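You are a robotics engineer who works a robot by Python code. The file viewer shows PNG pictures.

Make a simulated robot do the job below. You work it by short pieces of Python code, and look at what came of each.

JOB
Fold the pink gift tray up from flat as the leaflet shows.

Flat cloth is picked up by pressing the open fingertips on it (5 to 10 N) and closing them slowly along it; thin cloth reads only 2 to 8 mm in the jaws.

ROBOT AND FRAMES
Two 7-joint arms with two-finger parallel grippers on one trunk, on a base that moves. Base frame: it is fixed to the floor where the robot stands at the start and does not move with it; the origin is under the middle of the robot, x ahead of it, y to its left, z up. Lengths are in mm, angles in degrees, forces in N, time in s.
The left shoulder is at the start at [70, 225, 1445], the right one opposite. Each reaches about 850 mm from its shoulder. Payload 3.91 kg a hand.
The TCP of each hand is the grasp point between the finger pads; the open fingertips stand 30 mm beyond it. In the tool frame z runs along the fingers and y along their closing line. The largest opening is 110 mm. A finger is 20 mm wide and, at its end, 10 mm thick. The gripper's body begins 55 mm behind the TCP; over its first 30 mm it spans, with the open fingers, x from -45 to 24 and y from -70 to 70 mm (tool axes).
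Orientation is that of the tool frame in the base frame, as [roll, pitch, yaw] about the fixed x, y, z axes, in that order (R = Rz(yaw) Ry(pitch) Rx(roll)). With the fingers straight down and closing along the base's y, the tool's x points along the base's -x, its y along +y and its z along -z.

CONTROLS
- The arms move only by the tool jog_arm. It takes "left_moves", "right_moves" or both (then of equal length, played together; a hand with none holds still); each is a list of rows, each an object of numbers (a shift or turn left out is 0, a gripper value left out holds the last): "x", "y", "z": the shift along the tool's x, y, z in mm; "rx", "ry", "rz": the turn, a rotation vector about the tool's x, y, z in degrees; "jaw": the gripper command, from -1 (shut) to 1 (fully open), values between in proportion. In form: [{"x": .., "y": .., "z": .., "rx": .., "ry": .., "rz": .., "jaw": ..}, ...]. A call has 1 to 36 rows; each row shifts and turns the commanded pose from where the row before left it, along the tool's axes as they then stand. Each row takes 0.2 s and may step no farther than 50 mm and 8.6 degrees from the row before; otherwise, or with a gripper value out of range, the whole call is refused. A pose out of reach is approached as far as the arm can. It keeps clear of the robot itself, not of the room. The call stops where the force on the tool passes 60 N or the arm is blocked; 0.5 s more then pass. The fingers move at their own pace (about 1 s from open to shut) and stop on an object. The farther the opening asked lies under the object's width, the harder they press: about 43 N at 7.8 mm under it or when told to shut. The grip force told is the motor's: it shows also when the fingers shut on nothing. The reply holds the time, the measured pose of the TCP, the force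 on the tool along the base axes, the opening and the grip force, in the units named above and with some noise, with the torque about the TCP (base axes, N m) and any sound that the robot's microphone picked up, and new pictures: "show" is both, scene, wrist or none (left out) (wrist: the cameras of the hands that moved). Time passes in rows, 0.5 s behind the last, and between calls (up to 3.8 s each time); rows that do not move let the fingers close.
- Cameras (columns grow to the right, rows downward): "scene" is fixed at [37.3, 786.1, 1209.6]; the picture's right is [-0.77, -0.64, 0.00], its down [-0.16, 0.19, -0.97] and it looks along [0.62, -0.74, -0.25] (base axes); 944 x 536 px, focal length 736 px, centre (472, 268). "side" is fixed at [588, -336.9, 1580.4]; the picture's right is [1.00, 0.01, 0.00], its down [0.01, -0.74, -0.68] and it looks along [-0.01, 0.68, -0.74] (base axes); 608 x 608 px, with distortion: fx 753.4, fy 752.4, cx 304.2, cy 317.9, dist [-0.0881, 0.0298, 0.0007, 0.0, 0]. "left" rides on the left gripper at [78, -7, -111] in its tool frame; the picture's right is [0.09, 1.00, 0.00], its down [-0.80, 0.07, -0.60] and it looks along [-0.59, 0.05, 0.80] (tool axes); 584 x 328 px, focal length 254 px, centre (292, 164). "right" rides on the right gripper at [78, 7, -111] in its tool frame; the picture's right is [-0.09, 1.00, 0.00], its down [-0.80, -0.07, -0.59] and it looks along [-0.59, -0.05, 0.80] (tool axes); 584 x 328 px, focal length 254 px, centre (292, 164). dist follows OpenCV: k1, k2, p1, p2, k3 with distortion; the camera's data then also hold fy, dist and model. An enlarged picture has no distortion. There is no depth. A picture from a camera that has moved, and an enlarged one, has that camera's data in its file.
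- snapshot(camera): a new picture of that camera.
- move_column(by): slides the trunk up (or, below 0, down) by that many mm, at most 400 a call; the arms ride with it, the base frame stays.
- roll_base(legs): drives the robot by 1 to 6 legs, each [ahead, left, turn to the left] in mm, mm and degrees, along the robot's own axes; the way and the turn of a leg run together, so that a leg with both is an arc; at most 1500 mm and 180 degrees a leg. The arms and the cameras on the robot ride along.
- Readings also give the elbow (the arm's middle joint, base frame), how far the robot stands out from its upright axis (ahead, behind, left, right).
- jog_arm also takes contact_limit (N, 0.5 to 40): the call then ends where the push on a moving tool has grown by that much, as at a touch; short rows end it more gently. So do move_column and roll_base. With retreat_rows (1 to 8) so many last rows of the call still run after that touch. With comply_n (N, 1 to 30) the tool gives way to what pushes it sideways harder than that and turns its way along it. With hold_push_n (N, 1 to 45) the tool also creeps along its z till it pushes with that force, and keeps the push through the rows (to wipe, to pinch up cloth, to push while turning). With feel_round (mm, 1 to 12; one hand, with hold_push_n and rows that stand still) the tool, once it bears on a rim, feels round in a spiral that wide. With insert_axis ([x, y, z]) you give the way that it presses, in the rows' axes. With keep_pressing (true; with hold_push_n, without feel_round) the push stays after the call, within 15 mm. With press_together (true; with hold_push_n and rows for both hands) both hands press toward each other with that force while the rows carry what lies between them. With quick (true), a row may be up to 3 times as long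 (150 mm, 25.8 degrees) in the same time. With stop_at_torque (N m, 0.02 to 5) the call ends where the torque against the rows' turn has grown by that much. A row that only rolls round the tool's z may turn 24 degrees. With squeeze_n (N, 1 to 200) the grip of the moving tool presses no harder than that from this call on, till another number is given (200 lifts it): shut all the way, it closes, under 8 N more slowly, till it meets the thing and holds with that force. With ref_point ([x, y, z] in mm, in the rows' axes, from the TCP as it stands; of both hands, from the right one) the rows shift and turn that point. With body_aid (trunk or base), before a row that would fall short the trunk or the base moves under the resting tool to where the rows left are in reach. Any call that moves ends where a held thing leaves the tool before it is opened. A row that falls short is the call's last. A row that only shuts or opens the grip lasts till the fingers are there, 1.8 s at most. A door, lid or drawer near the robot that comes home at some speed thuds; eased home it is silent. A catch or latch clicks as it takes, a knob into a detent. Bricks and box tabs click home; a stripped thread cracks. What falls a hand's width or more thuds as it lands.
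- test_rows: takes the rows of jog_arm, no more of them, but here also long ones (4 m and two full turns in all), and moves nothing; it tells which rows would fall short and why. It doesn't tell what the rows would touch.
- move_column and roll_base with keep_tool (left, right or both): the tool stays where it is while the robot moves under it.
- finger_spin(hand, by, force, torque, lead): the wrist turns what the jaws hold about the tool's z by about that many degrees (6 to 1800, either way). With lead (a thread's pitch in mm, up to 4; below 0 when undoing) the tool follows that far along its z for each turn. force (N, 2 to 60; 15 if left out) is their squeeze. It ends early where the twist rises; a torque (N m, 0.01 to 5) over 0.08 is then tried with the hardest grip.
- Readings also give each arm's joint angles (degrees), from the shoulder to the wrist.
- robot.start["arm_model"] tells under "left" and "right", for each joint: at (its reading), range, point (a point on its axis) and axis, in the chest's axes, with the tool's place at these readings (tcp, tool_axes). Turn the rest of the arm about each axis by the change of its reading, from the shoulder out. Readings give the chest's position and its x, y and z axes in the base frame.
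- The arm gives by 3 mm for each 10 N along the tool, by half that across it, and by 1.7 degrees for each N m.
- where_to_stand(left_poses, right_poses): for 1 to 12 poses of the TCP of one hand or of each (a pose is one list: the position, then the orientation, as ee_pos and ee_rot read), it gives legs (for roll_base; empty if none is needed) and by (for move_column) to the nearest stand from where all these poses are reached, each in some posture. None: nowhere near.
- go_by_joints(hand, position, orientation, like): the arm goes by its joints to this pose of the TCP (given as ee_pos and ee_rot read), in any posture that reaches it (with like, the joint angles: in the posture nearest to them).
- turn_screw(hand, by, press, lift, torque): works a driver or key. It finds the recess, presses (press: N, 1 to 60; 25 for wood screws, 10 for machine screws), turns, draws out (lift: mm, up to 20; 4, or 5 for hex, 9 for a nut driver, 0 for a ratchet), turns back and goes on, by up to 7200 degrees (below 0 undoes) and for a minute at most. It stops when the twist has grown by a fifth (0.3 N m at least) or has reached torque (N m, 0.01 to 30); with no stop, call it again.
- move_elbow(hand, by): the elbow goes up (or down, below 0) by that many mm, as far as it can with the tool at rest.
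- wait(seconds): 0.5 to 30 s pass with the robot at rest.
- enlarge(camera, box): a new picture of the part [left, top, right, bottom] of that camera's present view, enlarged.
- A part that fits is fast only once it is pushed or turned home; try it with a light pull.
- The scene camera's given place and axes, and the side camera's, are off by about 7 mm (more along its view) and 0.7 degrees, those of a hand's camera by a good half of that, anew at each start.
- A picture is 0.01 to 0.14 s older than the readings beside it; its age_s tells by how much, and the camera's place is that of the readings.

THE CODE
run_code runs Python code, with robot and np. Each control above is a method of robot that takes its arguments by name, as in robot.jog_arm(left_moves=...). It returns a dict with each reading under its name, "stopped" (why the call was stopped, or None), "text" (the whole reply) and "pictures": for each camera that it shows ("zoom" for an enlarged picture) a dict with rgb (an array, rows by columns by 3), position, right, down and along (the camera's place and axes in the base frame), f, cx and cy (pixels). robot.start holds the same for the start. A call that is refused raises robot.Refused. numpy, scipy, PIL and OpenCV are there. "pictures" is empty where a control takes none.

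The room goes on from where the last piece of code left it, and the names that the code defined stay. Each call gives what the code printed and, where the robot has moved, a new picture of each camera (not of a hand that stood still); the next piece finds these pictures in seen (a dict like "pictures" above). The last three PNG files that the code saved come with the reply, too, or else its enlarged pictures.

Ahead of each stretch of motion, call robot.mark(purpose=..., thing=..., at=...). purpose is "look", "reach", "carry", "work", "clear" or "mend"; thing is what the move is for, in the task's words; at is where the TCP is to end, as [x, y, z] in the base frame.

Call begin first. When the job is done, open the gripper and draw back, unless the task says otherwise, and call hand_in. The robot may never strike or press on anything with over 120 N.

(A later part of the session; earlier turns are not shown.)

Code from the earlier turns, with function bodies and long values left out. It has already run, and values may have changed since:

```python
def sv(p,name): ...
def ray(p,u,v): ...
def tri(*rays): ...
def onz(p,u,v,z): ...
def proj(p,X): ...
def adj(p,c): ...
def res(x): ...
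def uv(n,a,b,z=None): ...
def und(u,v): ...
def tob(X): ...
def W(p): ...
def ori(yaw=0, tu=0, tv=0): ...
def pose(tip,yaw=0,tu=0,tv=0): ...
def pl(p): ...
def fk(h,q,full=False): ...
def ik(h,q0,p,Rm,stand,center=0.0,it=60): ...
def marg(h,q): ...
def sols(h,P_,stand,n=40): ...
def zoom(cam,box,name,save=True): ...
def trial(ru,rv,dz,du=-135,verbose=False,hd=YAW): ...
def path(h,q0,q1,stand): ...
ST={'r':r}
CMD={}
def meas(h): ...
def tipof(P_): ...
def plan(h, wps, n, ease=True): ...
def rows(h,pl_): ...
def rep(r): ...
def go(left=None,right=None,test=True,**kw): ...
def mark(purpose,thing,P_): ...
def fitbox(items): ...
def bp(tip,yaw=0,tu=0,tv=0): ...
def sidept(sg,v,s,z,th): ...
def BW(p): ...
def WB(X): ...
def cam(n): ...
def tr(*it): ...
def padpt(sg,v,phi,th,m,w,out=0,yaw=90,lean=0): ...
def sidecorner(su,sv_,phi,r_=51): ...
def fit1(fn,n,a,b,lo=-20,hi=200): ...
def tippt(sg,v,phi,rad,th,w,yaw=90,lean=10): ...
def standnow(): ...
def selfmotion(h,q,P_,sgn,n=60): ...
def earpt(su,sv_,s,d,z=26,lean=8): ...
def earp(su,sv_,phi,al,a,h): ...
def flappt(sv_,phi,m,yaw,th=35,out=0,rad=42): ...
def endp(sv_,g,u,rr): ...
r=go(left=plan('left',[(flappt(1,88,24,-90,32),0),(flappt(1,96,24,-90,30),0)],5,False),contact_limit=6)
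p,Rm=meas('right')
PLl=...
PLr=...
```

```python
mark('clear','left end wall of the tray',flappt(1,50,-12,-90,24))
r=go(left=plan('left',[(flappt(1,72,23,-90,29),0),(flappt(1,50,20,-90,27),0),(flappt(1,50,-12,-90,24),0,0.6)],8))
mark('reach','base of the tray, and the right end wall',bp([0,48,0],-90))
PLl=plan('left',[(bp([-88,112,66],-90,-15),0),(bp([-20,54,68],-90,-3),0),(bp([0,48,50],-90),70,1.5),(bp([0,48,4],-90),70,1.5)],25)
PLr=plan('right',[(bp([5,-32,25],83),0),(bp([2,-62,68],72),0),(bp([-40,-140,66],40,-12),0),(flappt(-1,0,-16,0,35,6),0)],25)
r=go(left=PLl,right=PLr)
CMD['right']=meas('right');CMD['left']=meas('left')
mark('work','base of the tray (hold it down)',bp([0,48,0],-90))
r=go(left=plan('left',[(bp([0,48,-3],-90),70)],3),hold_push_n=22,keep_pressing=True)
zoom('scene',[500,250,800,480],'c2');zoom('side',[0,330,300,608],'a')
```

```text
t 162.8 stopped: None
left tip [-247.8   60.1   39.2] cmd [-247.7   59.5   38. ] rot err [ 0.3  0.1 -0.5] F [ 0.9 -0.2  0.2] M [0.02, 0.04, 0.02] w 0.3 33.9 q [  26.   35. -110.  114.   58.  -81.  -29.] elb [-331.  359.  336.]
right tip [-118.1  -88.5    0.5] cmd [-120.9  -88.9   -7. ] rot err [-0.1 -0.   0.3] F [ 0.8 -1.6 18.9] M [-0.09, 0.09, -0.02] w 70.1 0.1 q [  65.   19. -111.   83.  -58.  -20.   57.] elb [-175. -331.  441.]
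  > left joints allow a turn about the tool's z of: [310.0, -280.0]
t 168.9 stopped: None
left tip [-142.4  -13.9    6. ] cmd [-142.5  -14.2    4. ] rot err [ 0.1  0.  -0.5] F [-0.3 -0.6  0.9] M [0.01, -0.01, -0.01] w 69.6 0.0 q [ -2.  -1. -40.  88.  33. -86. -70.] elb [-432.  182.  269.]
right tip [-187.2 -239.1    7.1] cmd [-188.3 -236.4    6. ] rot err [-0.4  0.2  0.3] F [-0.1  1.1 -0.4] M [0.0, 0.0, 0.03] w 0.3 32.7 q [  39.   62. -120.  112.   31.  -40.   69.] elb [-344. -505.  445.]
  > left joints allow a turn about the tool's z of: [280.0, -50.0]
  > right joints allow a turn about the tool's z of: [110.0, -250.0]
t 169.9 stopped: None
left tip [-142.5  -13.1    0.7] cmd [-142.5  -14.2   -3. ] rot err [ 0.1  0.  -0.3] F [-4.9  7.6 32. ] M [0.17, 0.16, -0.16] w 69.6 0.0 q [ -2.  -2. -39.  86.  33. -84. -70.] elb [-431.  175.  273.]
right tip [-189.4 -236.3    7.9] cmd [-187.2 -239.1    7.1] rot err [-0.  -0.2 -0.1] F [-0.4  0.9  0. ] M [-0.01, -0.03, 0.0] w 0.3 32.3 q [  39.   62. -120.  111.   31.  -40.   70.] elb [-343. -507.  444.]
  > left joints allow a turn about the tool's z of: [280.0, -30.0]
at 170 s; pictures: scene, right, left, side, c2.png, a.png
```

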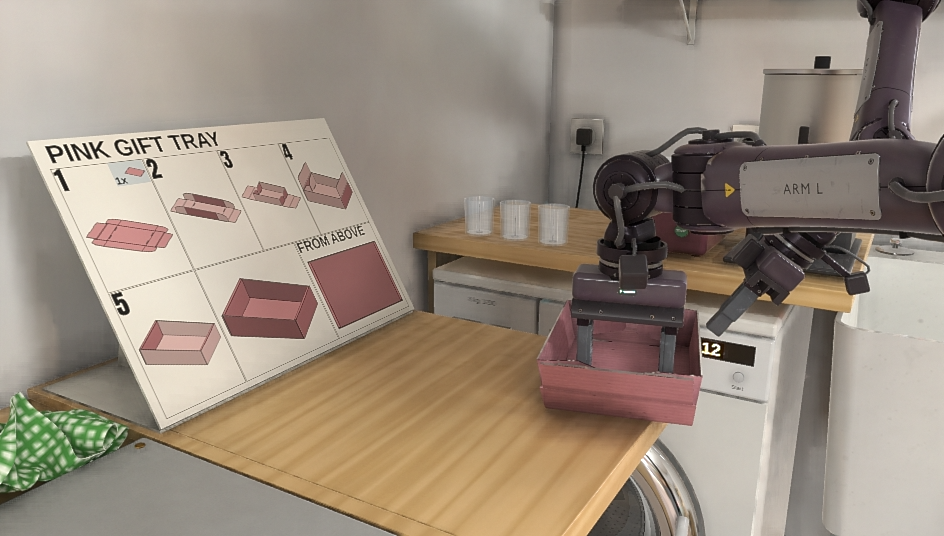

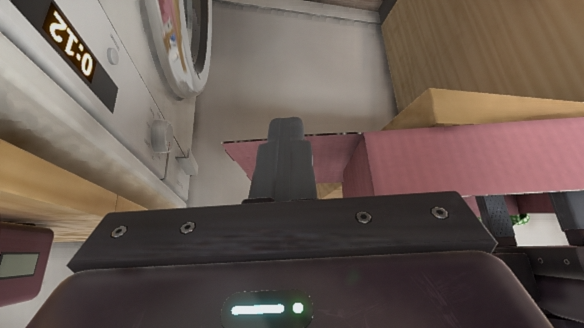

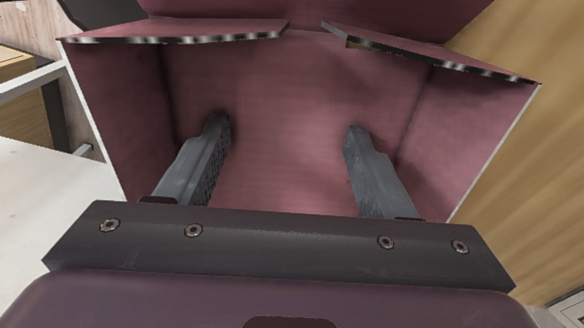

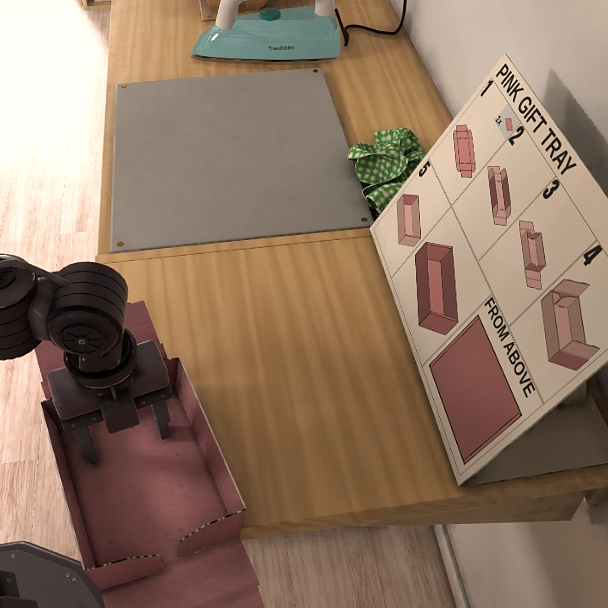

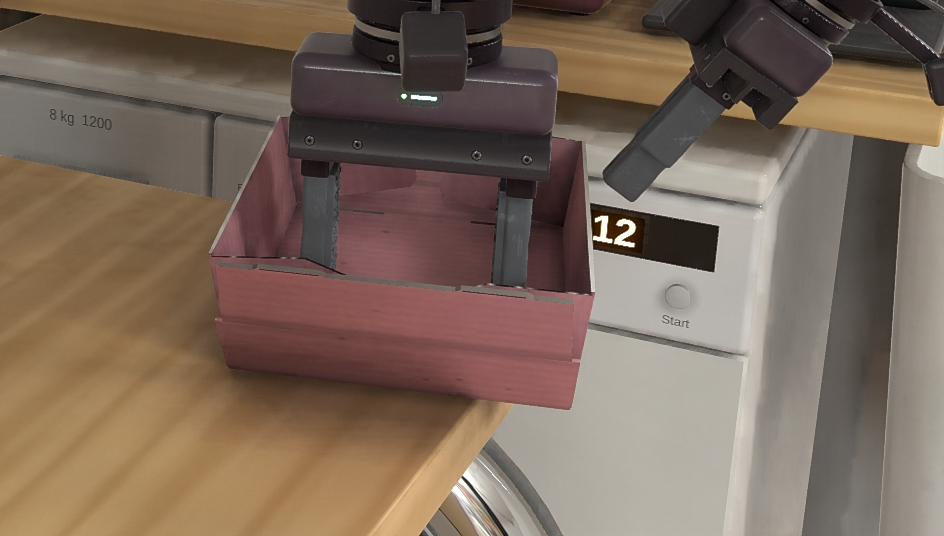

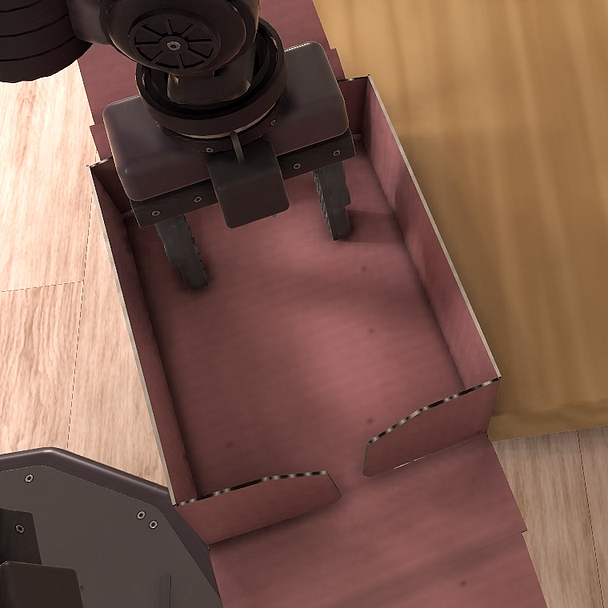

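```python
BX=fitbox([('a',487,434,(72,-106)),('a',210,546,(-72,-106)),('a',527,530,(71.8,-158.1)),('c2',229,366,(72,106.5)),('c2',571,406,(-72,106.5))])
print(fit1(lambda g:endp(1,g,65.7,107.2),'c2',216,265),fit1(lambda f:sidecorner(1,-1,f),'a',500,377),fit1(lambda f:sidecorner(-1,-1,f),'a',174,505),fit1(lambda f:sidecorner(1,1,f),'a',370,75),fit1(lambda f:sidecorner(-1,1,f),'a',89,166))
CMD['right']=meas('right')
mark('work','right end wall of the tray',flappt(-1,88,24,0))
r=go(right=plan('right',[(flappt(-1,0,26,0,35,4),0)]+[(flappt(-1,f,m,0,th),0,1.3) for f,m,th in[(8,24,35),(20,24,35),(35,24,35),(50,24,34),(65,24,32),(78,24,30)]],18))
zoom('side',[0,330,300,608],'a')
```

```text
box [-129.6  -60.4] 13.66 res [1.  1.9 1.6 0.5 1.1]
(46.5, 1.7) (79.0, 0.0) (84.25, 0.9) (77.5, 0.2) (86.0, 0.5)
t 174.0 stopped: None
left tip [-142.5  -15.6    0.4] cmd [-142.5  -14.2   -3. ] rot err [0.1 0.  0.3] F [-2.1  3.9 20.6] M [0.08, 0.11, 0.06] w 69.6 0.1 q [ -2.  -2. -40.  86.  33. -85. -70.] elb [-433.  177.  268.]
right tip [-166.2 -199.9   15.3] cmd [-166.4 -198.5   14.5] rot err [ 0.1 -0.1 -0.2] F [-2.1 -2.5  1.5] M [0.02, 0.01, 0.0] w 0.3 32.2 q [  43.   58. -113.  113.   12.  -47.   81.] elb [-325. -496.  430.]
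  > right joints allow a turn about the tool's z of: [180.0, -270.0]
at 174 s; pictures: scene, right, side, a.png
```

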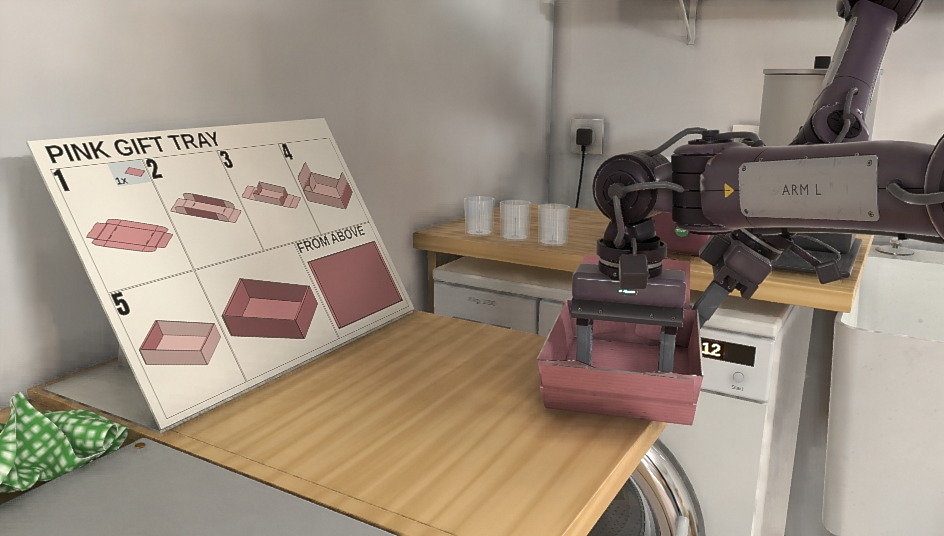

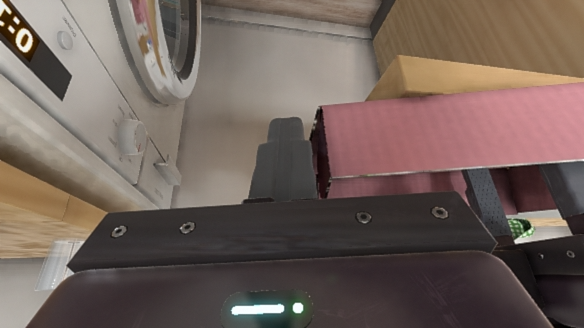

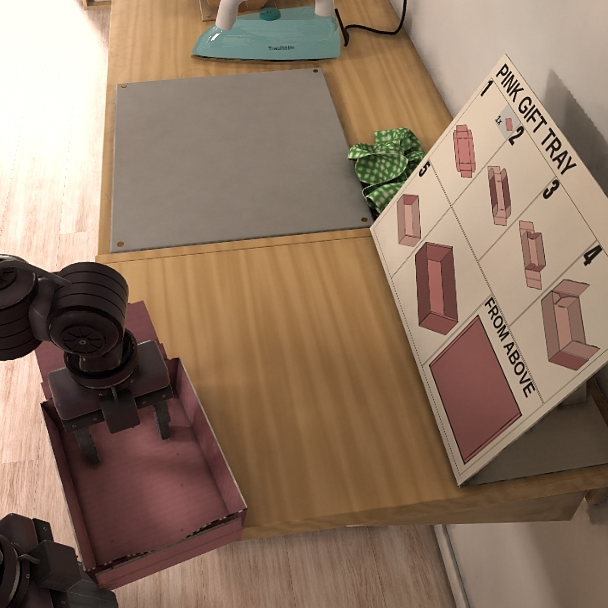

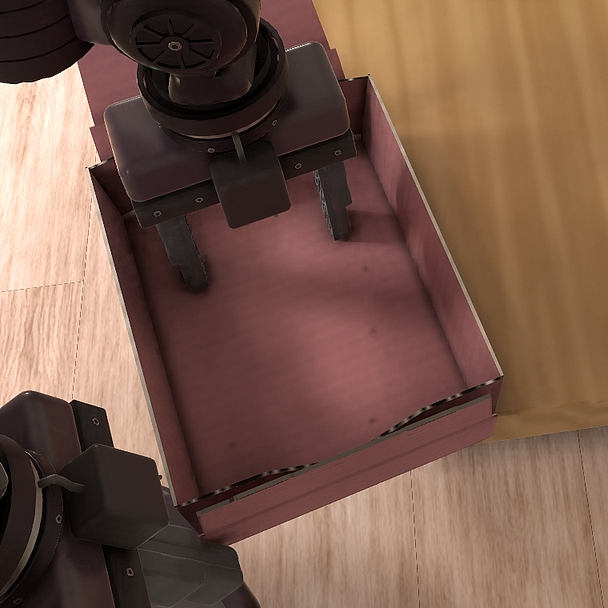

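```python
def rollpt(sv_,s,z,u=0,lean=0): return bp([u,sv_*(106-s),z],0,0,sv_*lean)
BX[1]-=0.8
mark('work','right end wall of the tray',rollpt(-1,-30,44))
r=go(right=plan('right',[(bp([-45,-131,36],0,-18),0),(bp([-12,-135.5,43],0,-4),0),(rollpt(-1,-30,44),36,2.5)],15))
rep(robot.wait(seconds=5))
zoom('side',[0,330,300,608],'a');zoom('right',[170,40,410,200],'b')
```

```text
t 177.4 stopped: None
left tip [-136.4  -16.2    0.8] cmd [-142.5  -14.2   -3. ] rot err [-0.1 -0.2  0.8] F [ 6.7  2.4 22.5] M [0.02, 0.21, 0.32] w 68.5 0.1 q [ -2.  -2. -39.  86.  33. -84. -70.] elb [-434.  175.  271.]
right tip [ -99.8 -198.8   42.1] cmd [ -97.5 -193.3   44. ] rot err [0.  0.4 0.2] F [-6.6 -5.6  1.1] M [-0.01, 0.01, 0.17] w 35.4 0.1 q [ 56.  40. -89.  92. -68. -26. 123.] elb [-236. -430.  436.]
  > right joints allow a turn about the tool's z of: [50.0, -320.0]
t 182.5 stopped: None
left tip [-136.6  -16.3    0.7] cmd [-142.5  -14.2   -3. ] rot err [-0.1 -0.2  0.8] F [ 7.   2.5 21.7] M [0.02, 0.22, 0.31] w 68.5 0.0 q [ -2.  -2. -39.  86.  33. -84. -70.] elb [-434.  175.  271.]
right tip [ -98.1 -197.6   41.6] cmd [ -97.5 -193.3   44. ] rot err [0.  0.3 0. ] F [-2.8 -4.8 -1.3] M [-0.05, -0.02, 0.13] w 35.7 0.1 q [ 56.  40. -89.  92. -68. -26. 123.] elb [-236. -430.  436.]
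at 183 s; pictures: scene, right, left, side, a.png, b.png
```

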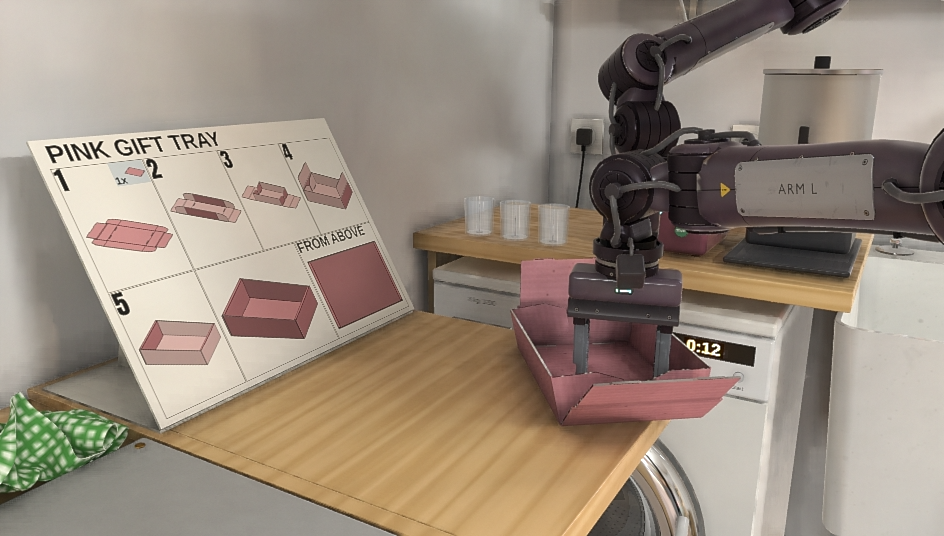

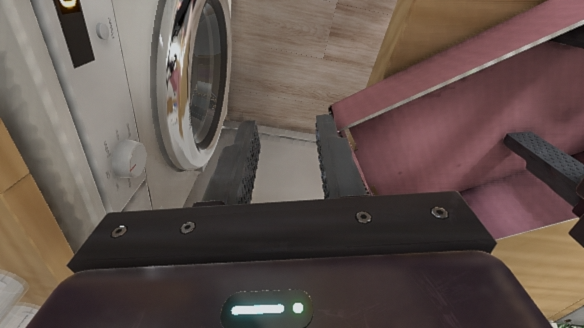

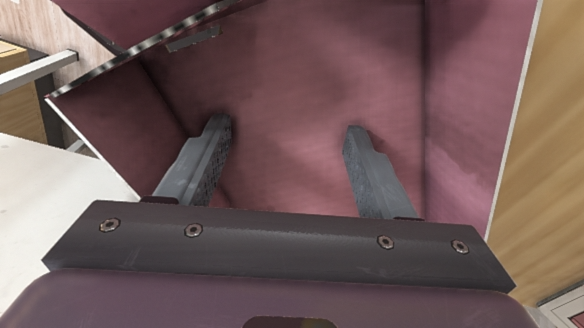

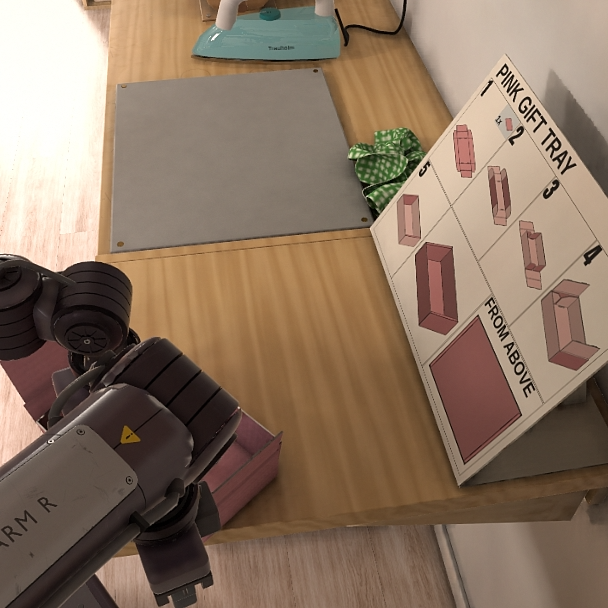

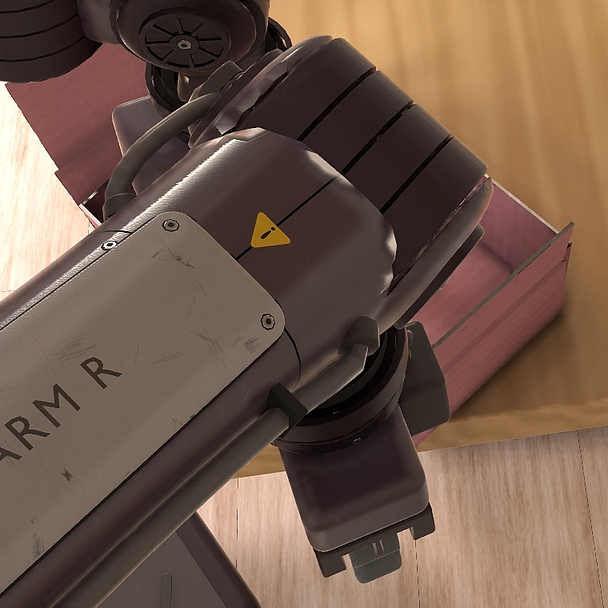

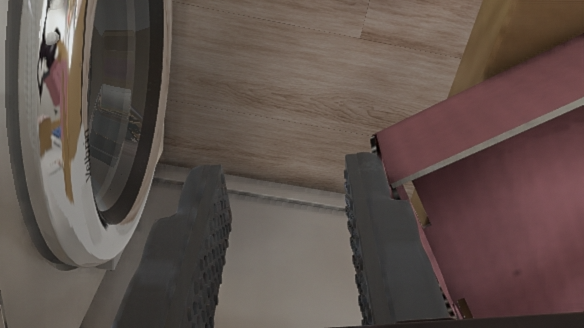

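```python
zoom('scene',[480,240,780,470],'c2');zoom('side',[150,380,330,560],'a');zoom('right',[300,60,460,200],'b')
```

```text
at 183 s; pictures: c2.png, a.png, b.png
```

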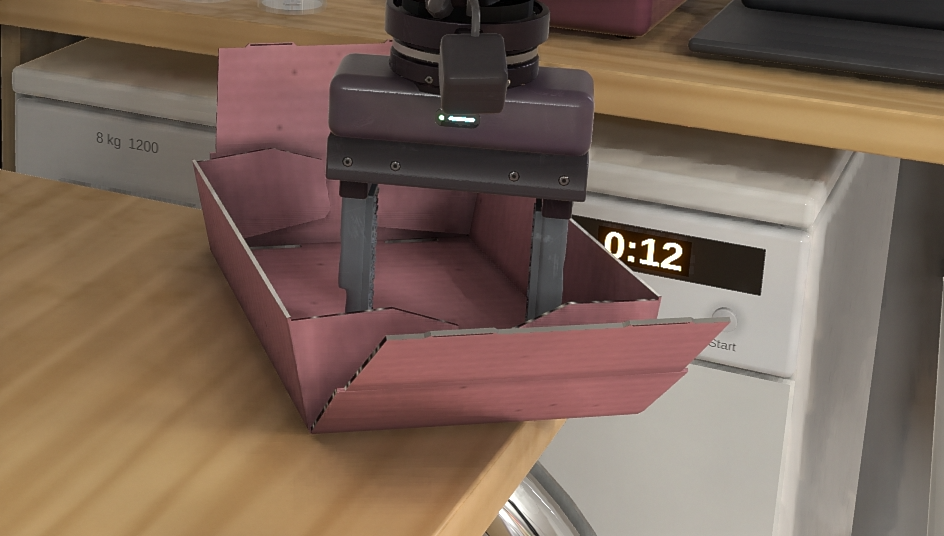

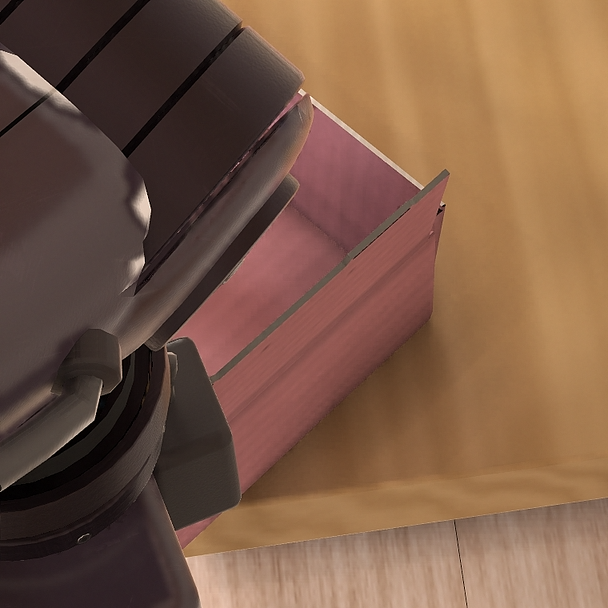

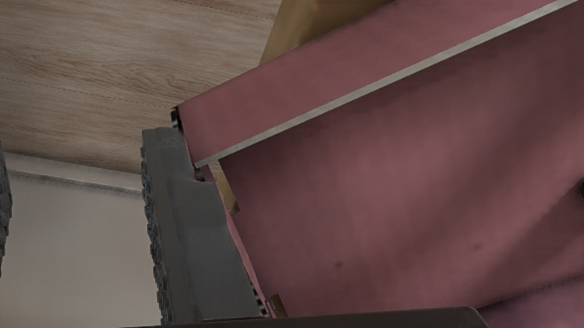

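```python
BX=fitbox([('a',431,318,(72,-107)),('c2',312,430,(72,107)),('c2',639,411,(-72,107)),('c2',471,234,(-71.2,-103))])
print(fit1(lambda g:endp(-1,g,65.7,107.2),'a',447,171),fit1(lambda g:endp(-1,g,65.7,107.2),'c2',218,47),fit1(lambda f:sidecorner(1,-1,f),'c2',194,162),fit1(lambda f:sidecorner(1,1,f),'c2',288,319),fit1(lambda f:sidecorner(-1,1,f),'c2',660,297),fit1(lambda f:sidecorner(1,-1,f),'a',444,205),fit1(lambda f:sidecorner(-1,-1,f),'b',195,164))
print(tr(('a',447,171),('c2',218,47)),tr(('a',444,205),('c2',194,162)))
def fing(h):
    p,Rm=meas(h);w=ST['r'][h+'_gripper_width']/2
    for y in (-w-10,-w,w,w+10): print(h,[WB(p+Rm.apply([x,y,30])) for x in(-10,10)])
fing('right');fing('left')
```

```text
box [-106.8  -40.6] 36.86 res [1.3 0.3 1.7 2.8]
(82.25, 1.7) (78.0, 0.3) (78.0, 1.3) (77.75, 0.3) (83.5, 0.3) (77.75, 5.7) (85.0, 5.1)
(array([  66.8, -120.6,  105.9]), 0.6) (array([  83. , -101.8,   49.4]), 0.3)
right [array([ -88.9, -160.4,   41.5]), array([-107.3, -152.5,   41.6])]
right [array([ -85. , -151.2,   41.5]), array([-103.4, -143.3,   41.7])]
right [array([ -70.9, -118.4,   41.6]), array([ -89.3, -110.5,   41.7])]
right [array([ -67. , -109.2,   41.6]), array([ -85.4, -101.3,   41.7])]
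left [array([-53.8,  45.3,   0.6]), array([-46. ,  63.7,   0.5])]
left [array([-44.6,  41.4,   0.6]), array([-36.8,  59.9,   0.6])]
left [array([18.5, 14.8,  0.9]), array([26.3, 33.2,  0.8])]
left [array([27.7, 10.9,  0.9]), array([35.5, 29.3,  0.9])]
at 183 s; pictures: none, as the robot has not moved
```

```python
mark('mend','right end wall of the tray',rollpt(-1,-114,38))
PLr=plan('right',[(bp([-99,-134,42],-20),36,1.5),(bp([-96,-200,38],-5),36),(rollpt(-1,-120,38,-68),36),(rollpt(-1,-118,38,0),36)],13)
r=go(right=PLr)
zoom('scene',[440,240,780,470],'c2');zoom('side',[0,300,340,608],'a')
```

```text
t 185.5 stopped: None
left tip [-137.   -16.5    0.7] cmd [-142.5  -14.2   -3. ] rot err [-0.2 -0.3  0.5] F [ 5.7  0.9 22.2] M [0.02, 0.15, 0.14] w 68.6 0.1 q [ -2.  -2. -39.  86.  33. -84. -70.] elb [-434.  174.  270.]
right tip [  29.3 -219.7   36.8] cmd [  27.5 -219.8   38. ] rot err [ 0.2  0.3 -0.2] F [-0.7  0.   1. ] M [0.03, -0.01, -0.02] w 35.8 0.0 q [ 64.  27. -92.  59. -66. -12.  83.] elb [-189. -371.  452.]
  > right joints allow a turn about the tool's z of: [260.0, -280.0]
at 186 s; pictures: scene, right, side, c2.png, a.png
```

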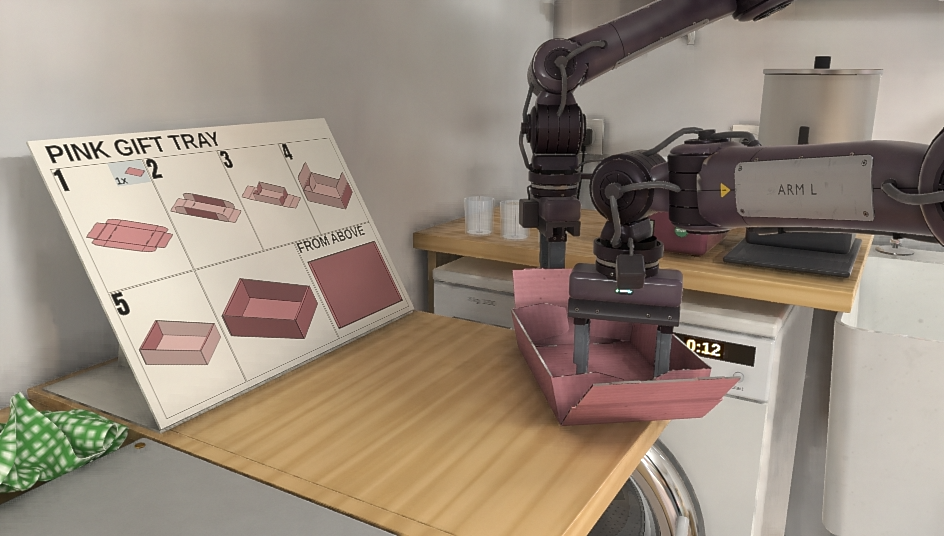

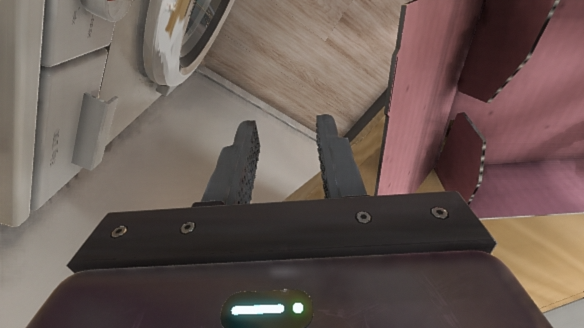

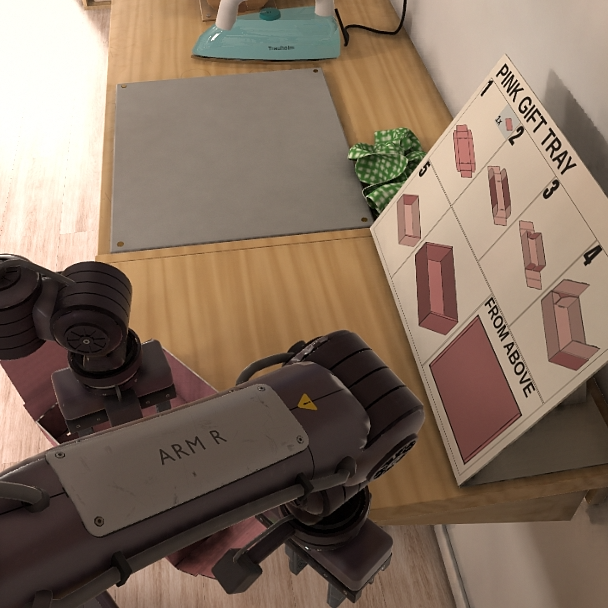

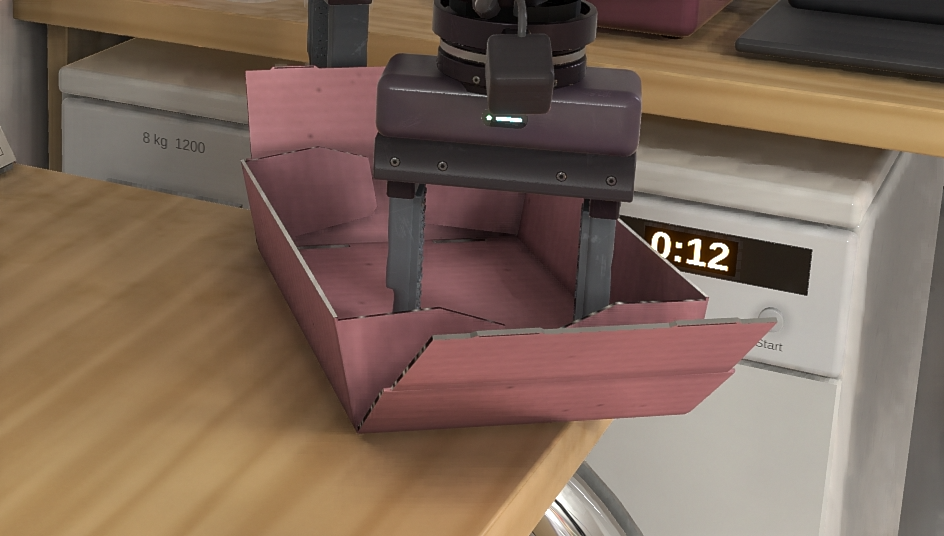

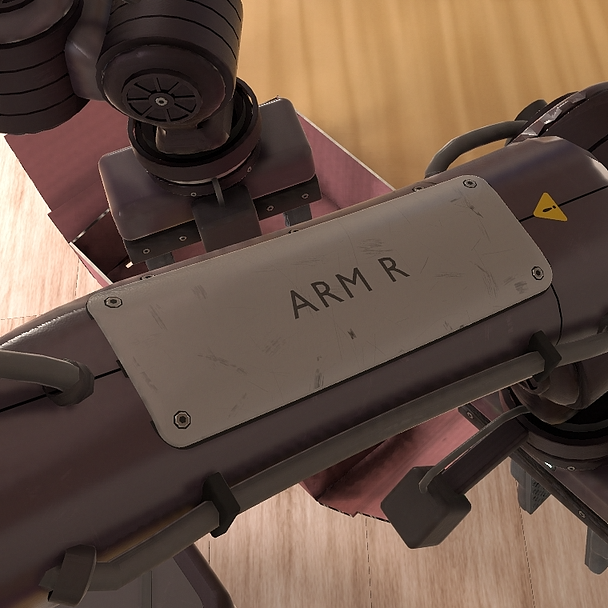

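```python
BX=fitbox([('c2',360,429,(72,107)),('c2',687,412,(-72,107)),('c2',519,235,(-71.2,-103)),('c2',257,244,(72,-106))])*0.5+BX*0.5
print(BX,fit1(lambda g:endp(-1,g,65.7,107.2),'c2',246,71))
CMD['right']=meas('right')
full=[(rollpt(-1,s-28,z),36) for s,z in[(-40,39),(-12,46),(-3,62),(3,70),(13,69),(24,64),(35,58),(35,18)]]
print(robot.test_rows(right_moves=rows('right',plan('right',full,24)))['text'])
mark('work','inner wall at the right end',rollpt(-1,7,58))
r=go(right=plan('right',[(rollpt(-1,s-28,z),36,w) for s,z,w in[(-40,39,.6),(-12,46,1),(-3,62,1),(3,70,1.3),(13,69,1.3)]],14))
zoom('scene',[480,240,680,380],'c2');zoom('right',[230,20,490,200],'b')
```

```text
box [-106.8  -41.4] 36.42 res [1.5 2.3 1.  1.9]
[-106.8  -41.    36.6] (46.0, 0.5)
every row is in reach
t 188.6 stopped: None
left tip [-137.5  -14.8    1.6] cmd [-142.5  -14.2   -3. ] rot err [-0.1 -0.2  0.4] F [ 5.   1.5 22.2] M [-0.03, 0.21, 0.15] w 68.8 0.0 q [ -2.  -2. -39.  86.  33. -84. -70.] elb [-435.  176.  272.]
right tip [ -35.  -141.3   70.5] cmd [ -34.6 -138.1   69. ] rot err [-0.2 -0.4 -0.1] F [ 0.9 -1.7  3.8] M [-0.02, 0.05, 0.04] w 35.8 0.0 q [ 64.  27. -90.  79. -72. -21. 102.] elb [-187. -370.  445.]
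  > right joints allow a turn about the tool's z of: [80.0, -300.0]
at 189 s; pictures: scene, right, side, c2.png, b.png
```

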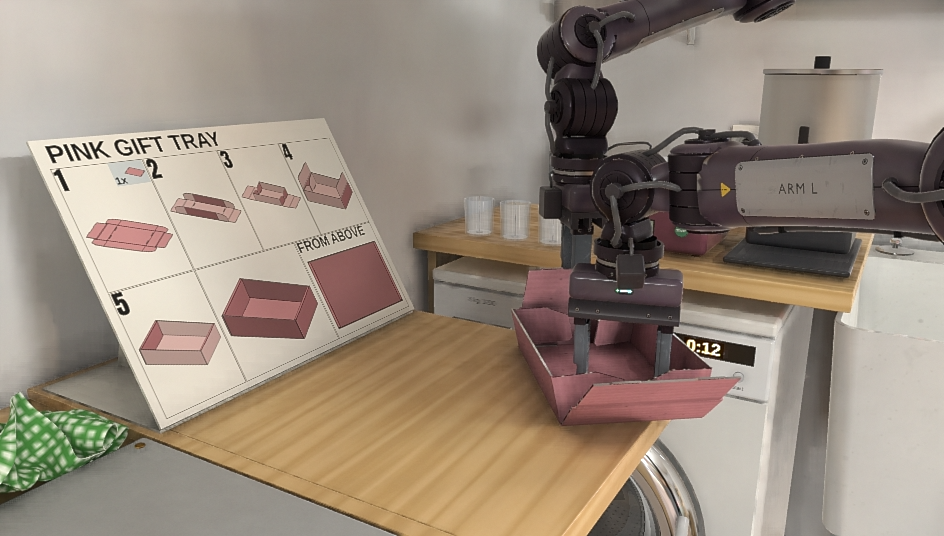

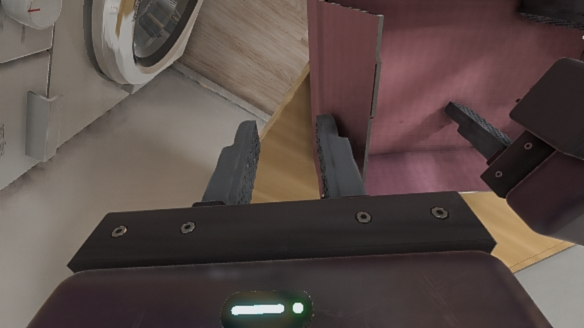

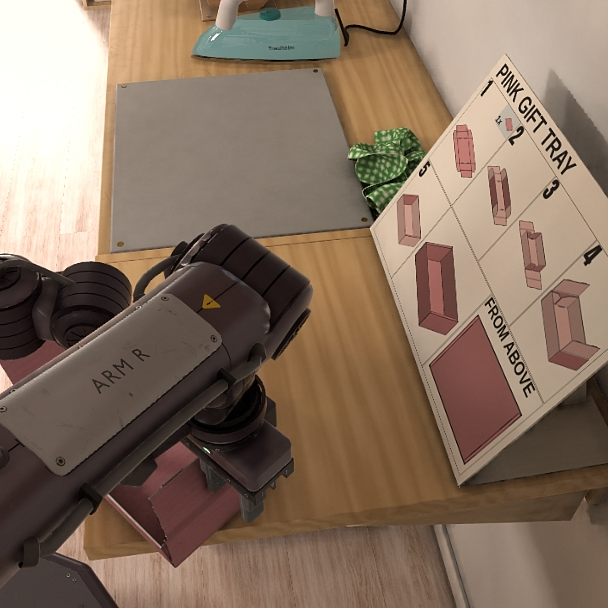

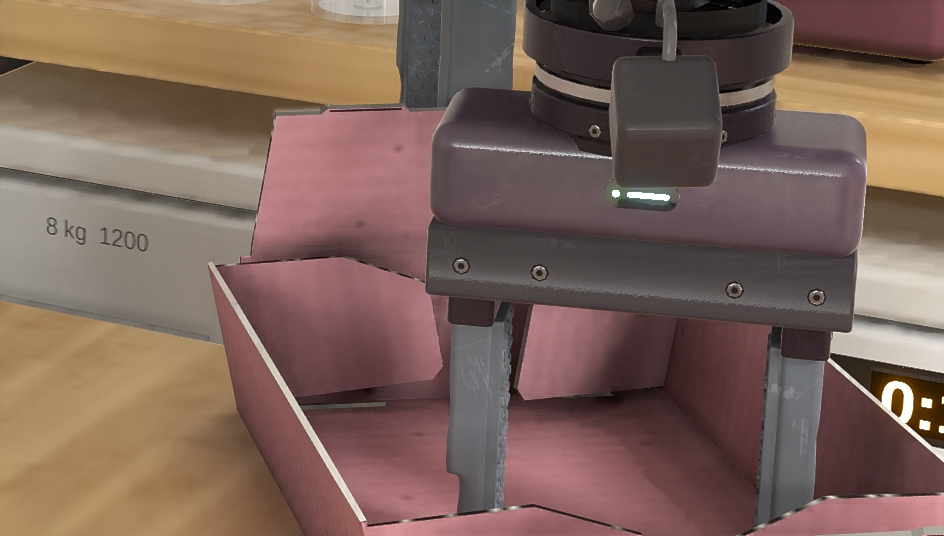

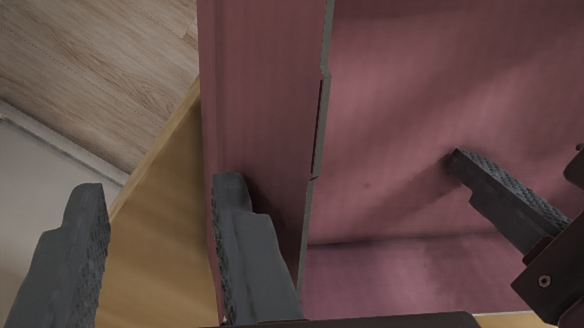

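```python
r=go(right=plan('right',[(rollpt(-1,s-28,z),36) for s,z in[(25,65),(35,58)]],5))
zoom('scene',[480,240,680,380],'c2');zoom('right',[230,0,490,200],'b');zoom('side',[80,420,280,600],'a')
```

```text
t 190.5 stopped: None
left tip [-137.7  -14.9    1.6] cmd [-142.5  -14.2   -3. ] rot err [-0.3 -0.2  0.3] F [ 5.7  1.5 21.7] M [-0.02, 0.2, 0.12] w 68.8 0.0 q [ -2.  -2. -39.  86.  33. -84. -70.] elb [-435.  176.  272.]
right tip [ -48.5 -120.9   59. ] cmd [ -47.8 -120.4   58. ] rot err [ 0.2 -0.1 -0.1] F [-0.7 -0.5  3.7] M [0.06, 0.07, 0.03] w 36.1 0.1 q [ 62.  25. -91.  79. -72. -22. 104.] elb [-185. -359.  437.]
  > right joints allow a turn about the tool's z of: [80.0, -260.0]
at 192 s; pictures: scene, right, side, c2.png, b.png, a.png
```

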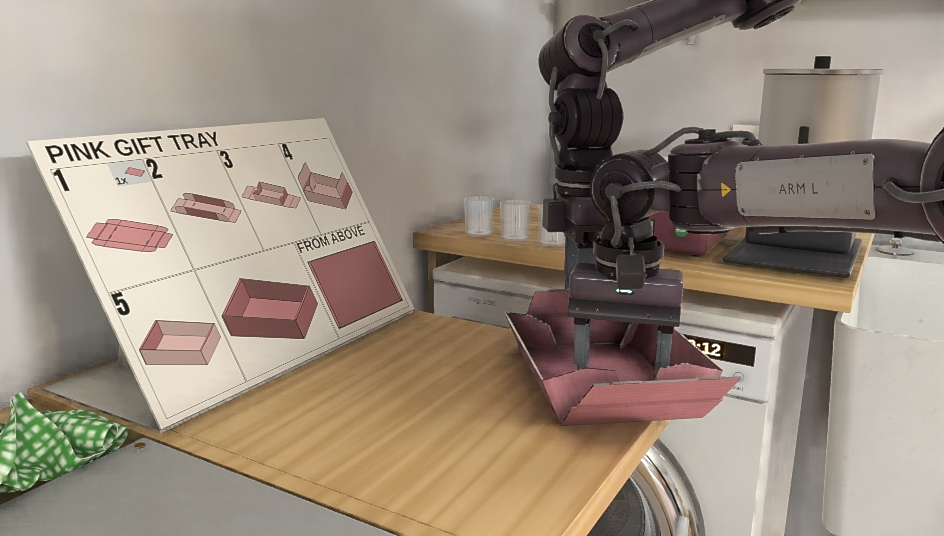

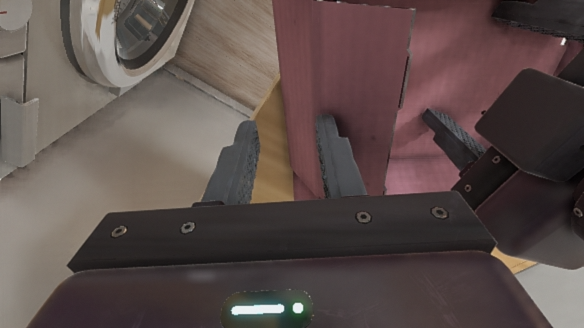

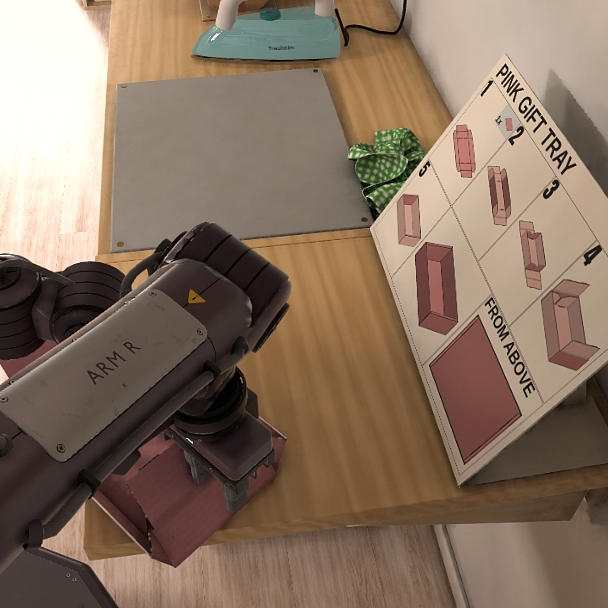

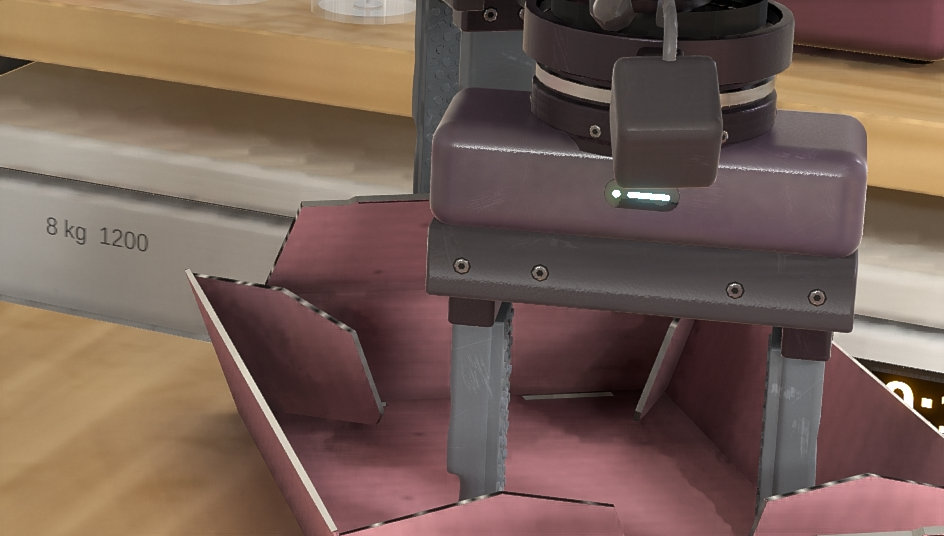

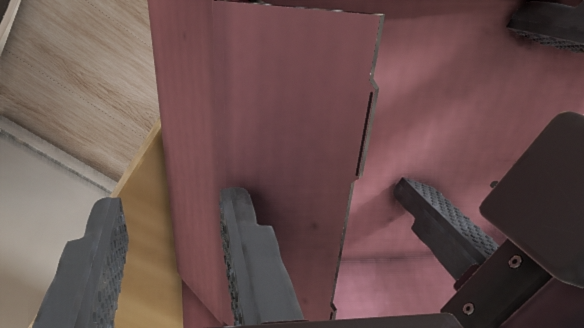

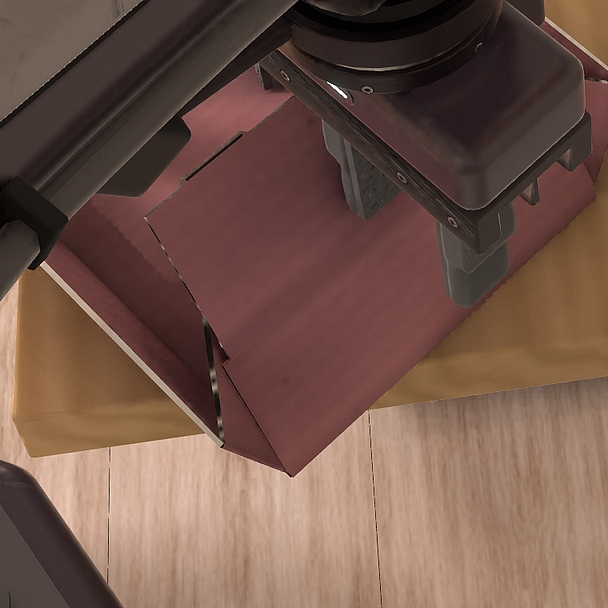

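```python
print(fit1(lambda g:endp(-1,g,-71.8,52),'a',223,361),fit1(lambda f:sidecorner(1,-1,f),'c2',188,270),fit1(lambda f:sidecorner(-1,-1,f),'a',222,446),WB(uv('a',293,476)[1]))
mark('mend','inner wall at the right end',rollpt(-1,-2,87))
r=go(right=plan('right',[(rollpt(-1,s-28,z),36) for s,z in[(27,74),(25,88)]],5))
zoom('scene',[480,240,680,380],'c2');zoom('right',[230,0,490,200],'b');zoom('side',[80,420,280,600],'a')
```

```text
(122.25, 5.1) (70.5, 0.5) (70.25, 6.9) [ -70.9 -104.6    0. ]
t 193.1 stopped: None
left tip [-137.9  -14.9    1.6] cmd [-142.5  -14.2   -3. ] rot err [-0.2 -0.1  0.2] F [ 3.4  0.6 22.3] M [-0.03, 0.18, 0.09] w 68.9 0.1 q [ -2.  -2. -39.  86.  33. -84. -70.] elb [-431.  173.  273.]
right tip [ -42.5 -129.7   85.9] cmd [ -41.8 -128.5   88. ] rot err [-0.  -0.3  0. ] F [ 0.6 -0.2  0.1] M [-0.03, 0.01, -0.02] w 35.7 0.0 q [ 66.  27. -92.  83. -74. -20. 107.] elb [-185. -368.  458.]
  > right joints allow a turn about the tool's z of: [70.0, -300.0]
at 193 s; pictures: scene, right, side, c2.png, b.png, a.png
```

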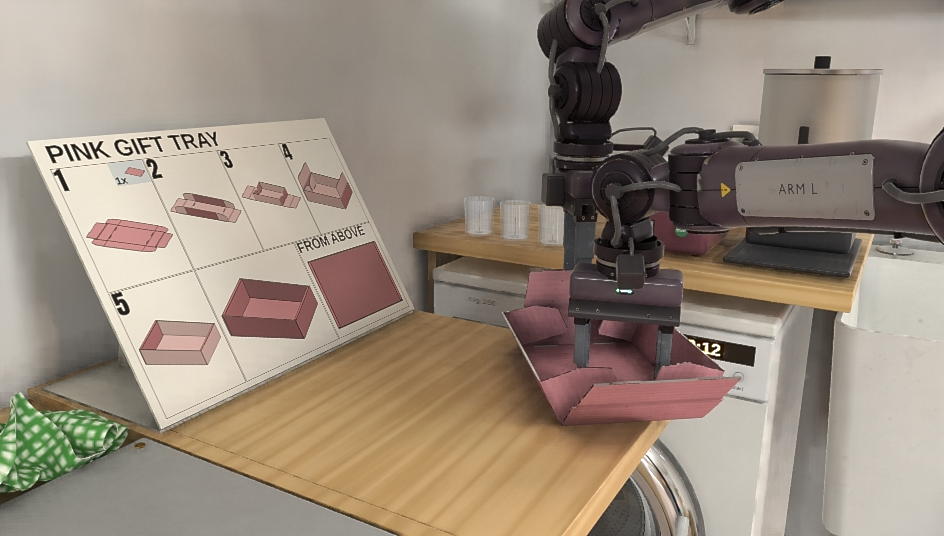

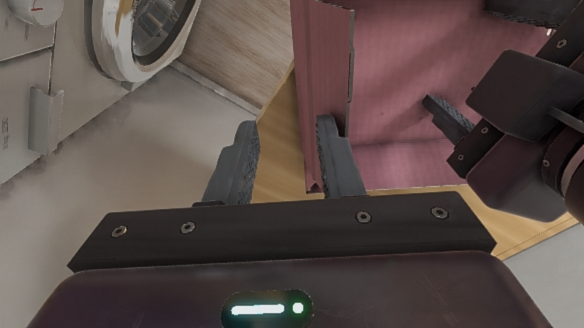

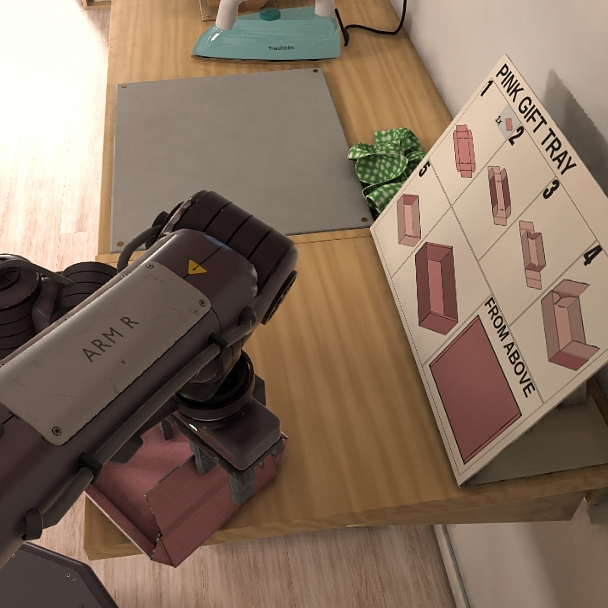

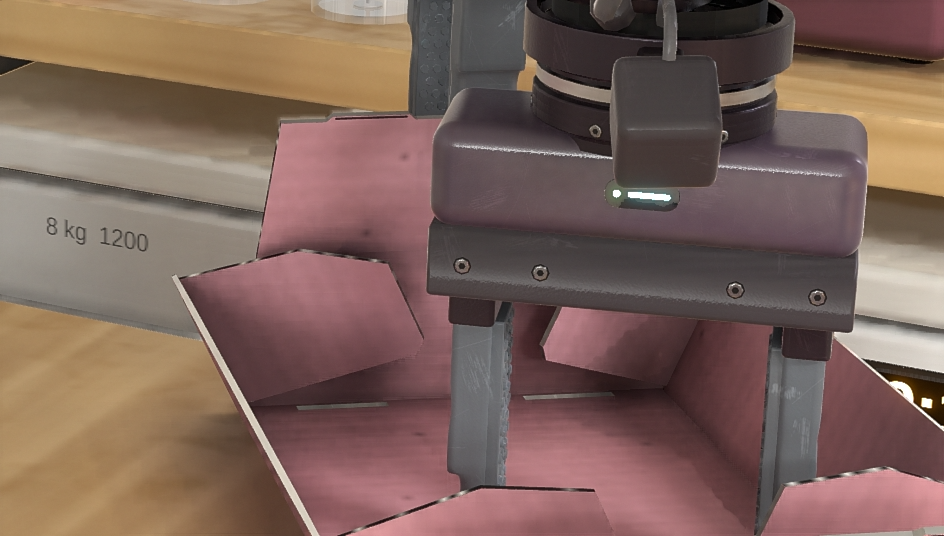

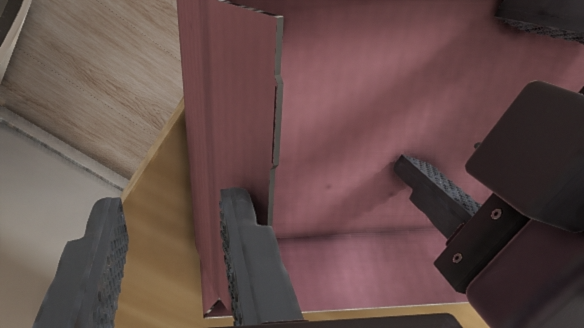

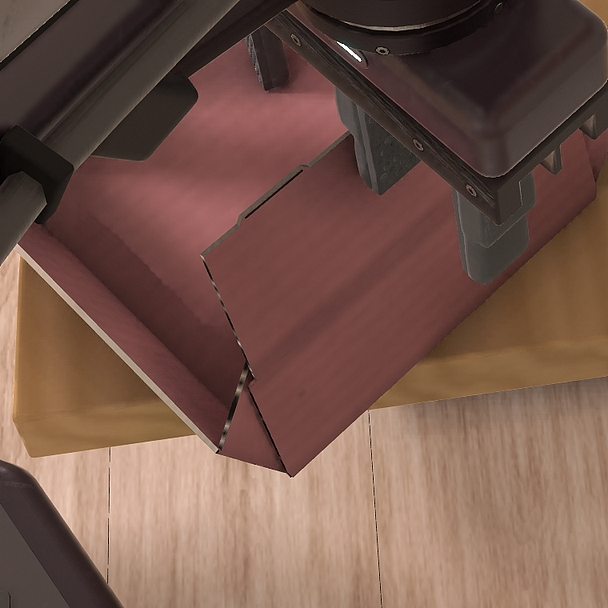

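```python
print(fit1(lambda g:endp(-1,g,-71.8,52),'a',250,382),fit1(lambda f:sidecorner(1,-1,f),'c2',174,276),fit1(lambda f:sidecorner(-1,-1,f),'a',218,453))
mark('mend','right end wall of the tray',rollpt(-1,-68,90))
r=go(right=plan('right',[(rollpt(-1,-68,92),36)],6))
zoom('scene',[480,240,780,470],'c2');zoom('left',[0,0,584,220],'b');zoom('side',[0,300,340,608],'a')
```

```text
(104.75, 4.4) (65.0, 0.5) (67.75, 5.5)
t 194.8 stopped: None
left tip [-138.   -15.     1.6] cmd [-142.5  -14.2   -3. ] rot err [-0.2 -0.1  0.2] F [ 4.5  2.1 23. ] M [0.01, 0.21, 0.08] w 68.9 0.1 q [ -2.  -2. -39.  86.  33. -84. -70.] elb [-433.  178.  273.]
right tip [  -3.5 -181.8   91.9] cmd [  -3.  -180.6   92. ] rot err [ 0.1 -0.3  0.1] F [0.2 0.1 0.2] M [-0.02, 0.0, 0.0] w 36.0 0.0 q [ 68.  31. -91.  77. -73. -16.  97.] elb [-190. -387.  468.]
  > right joints allow a turn about the tool's z of: [80.0, -290.0]
at 195 s; pictures: scene, right, side, c2.png, b.png, a.png
```

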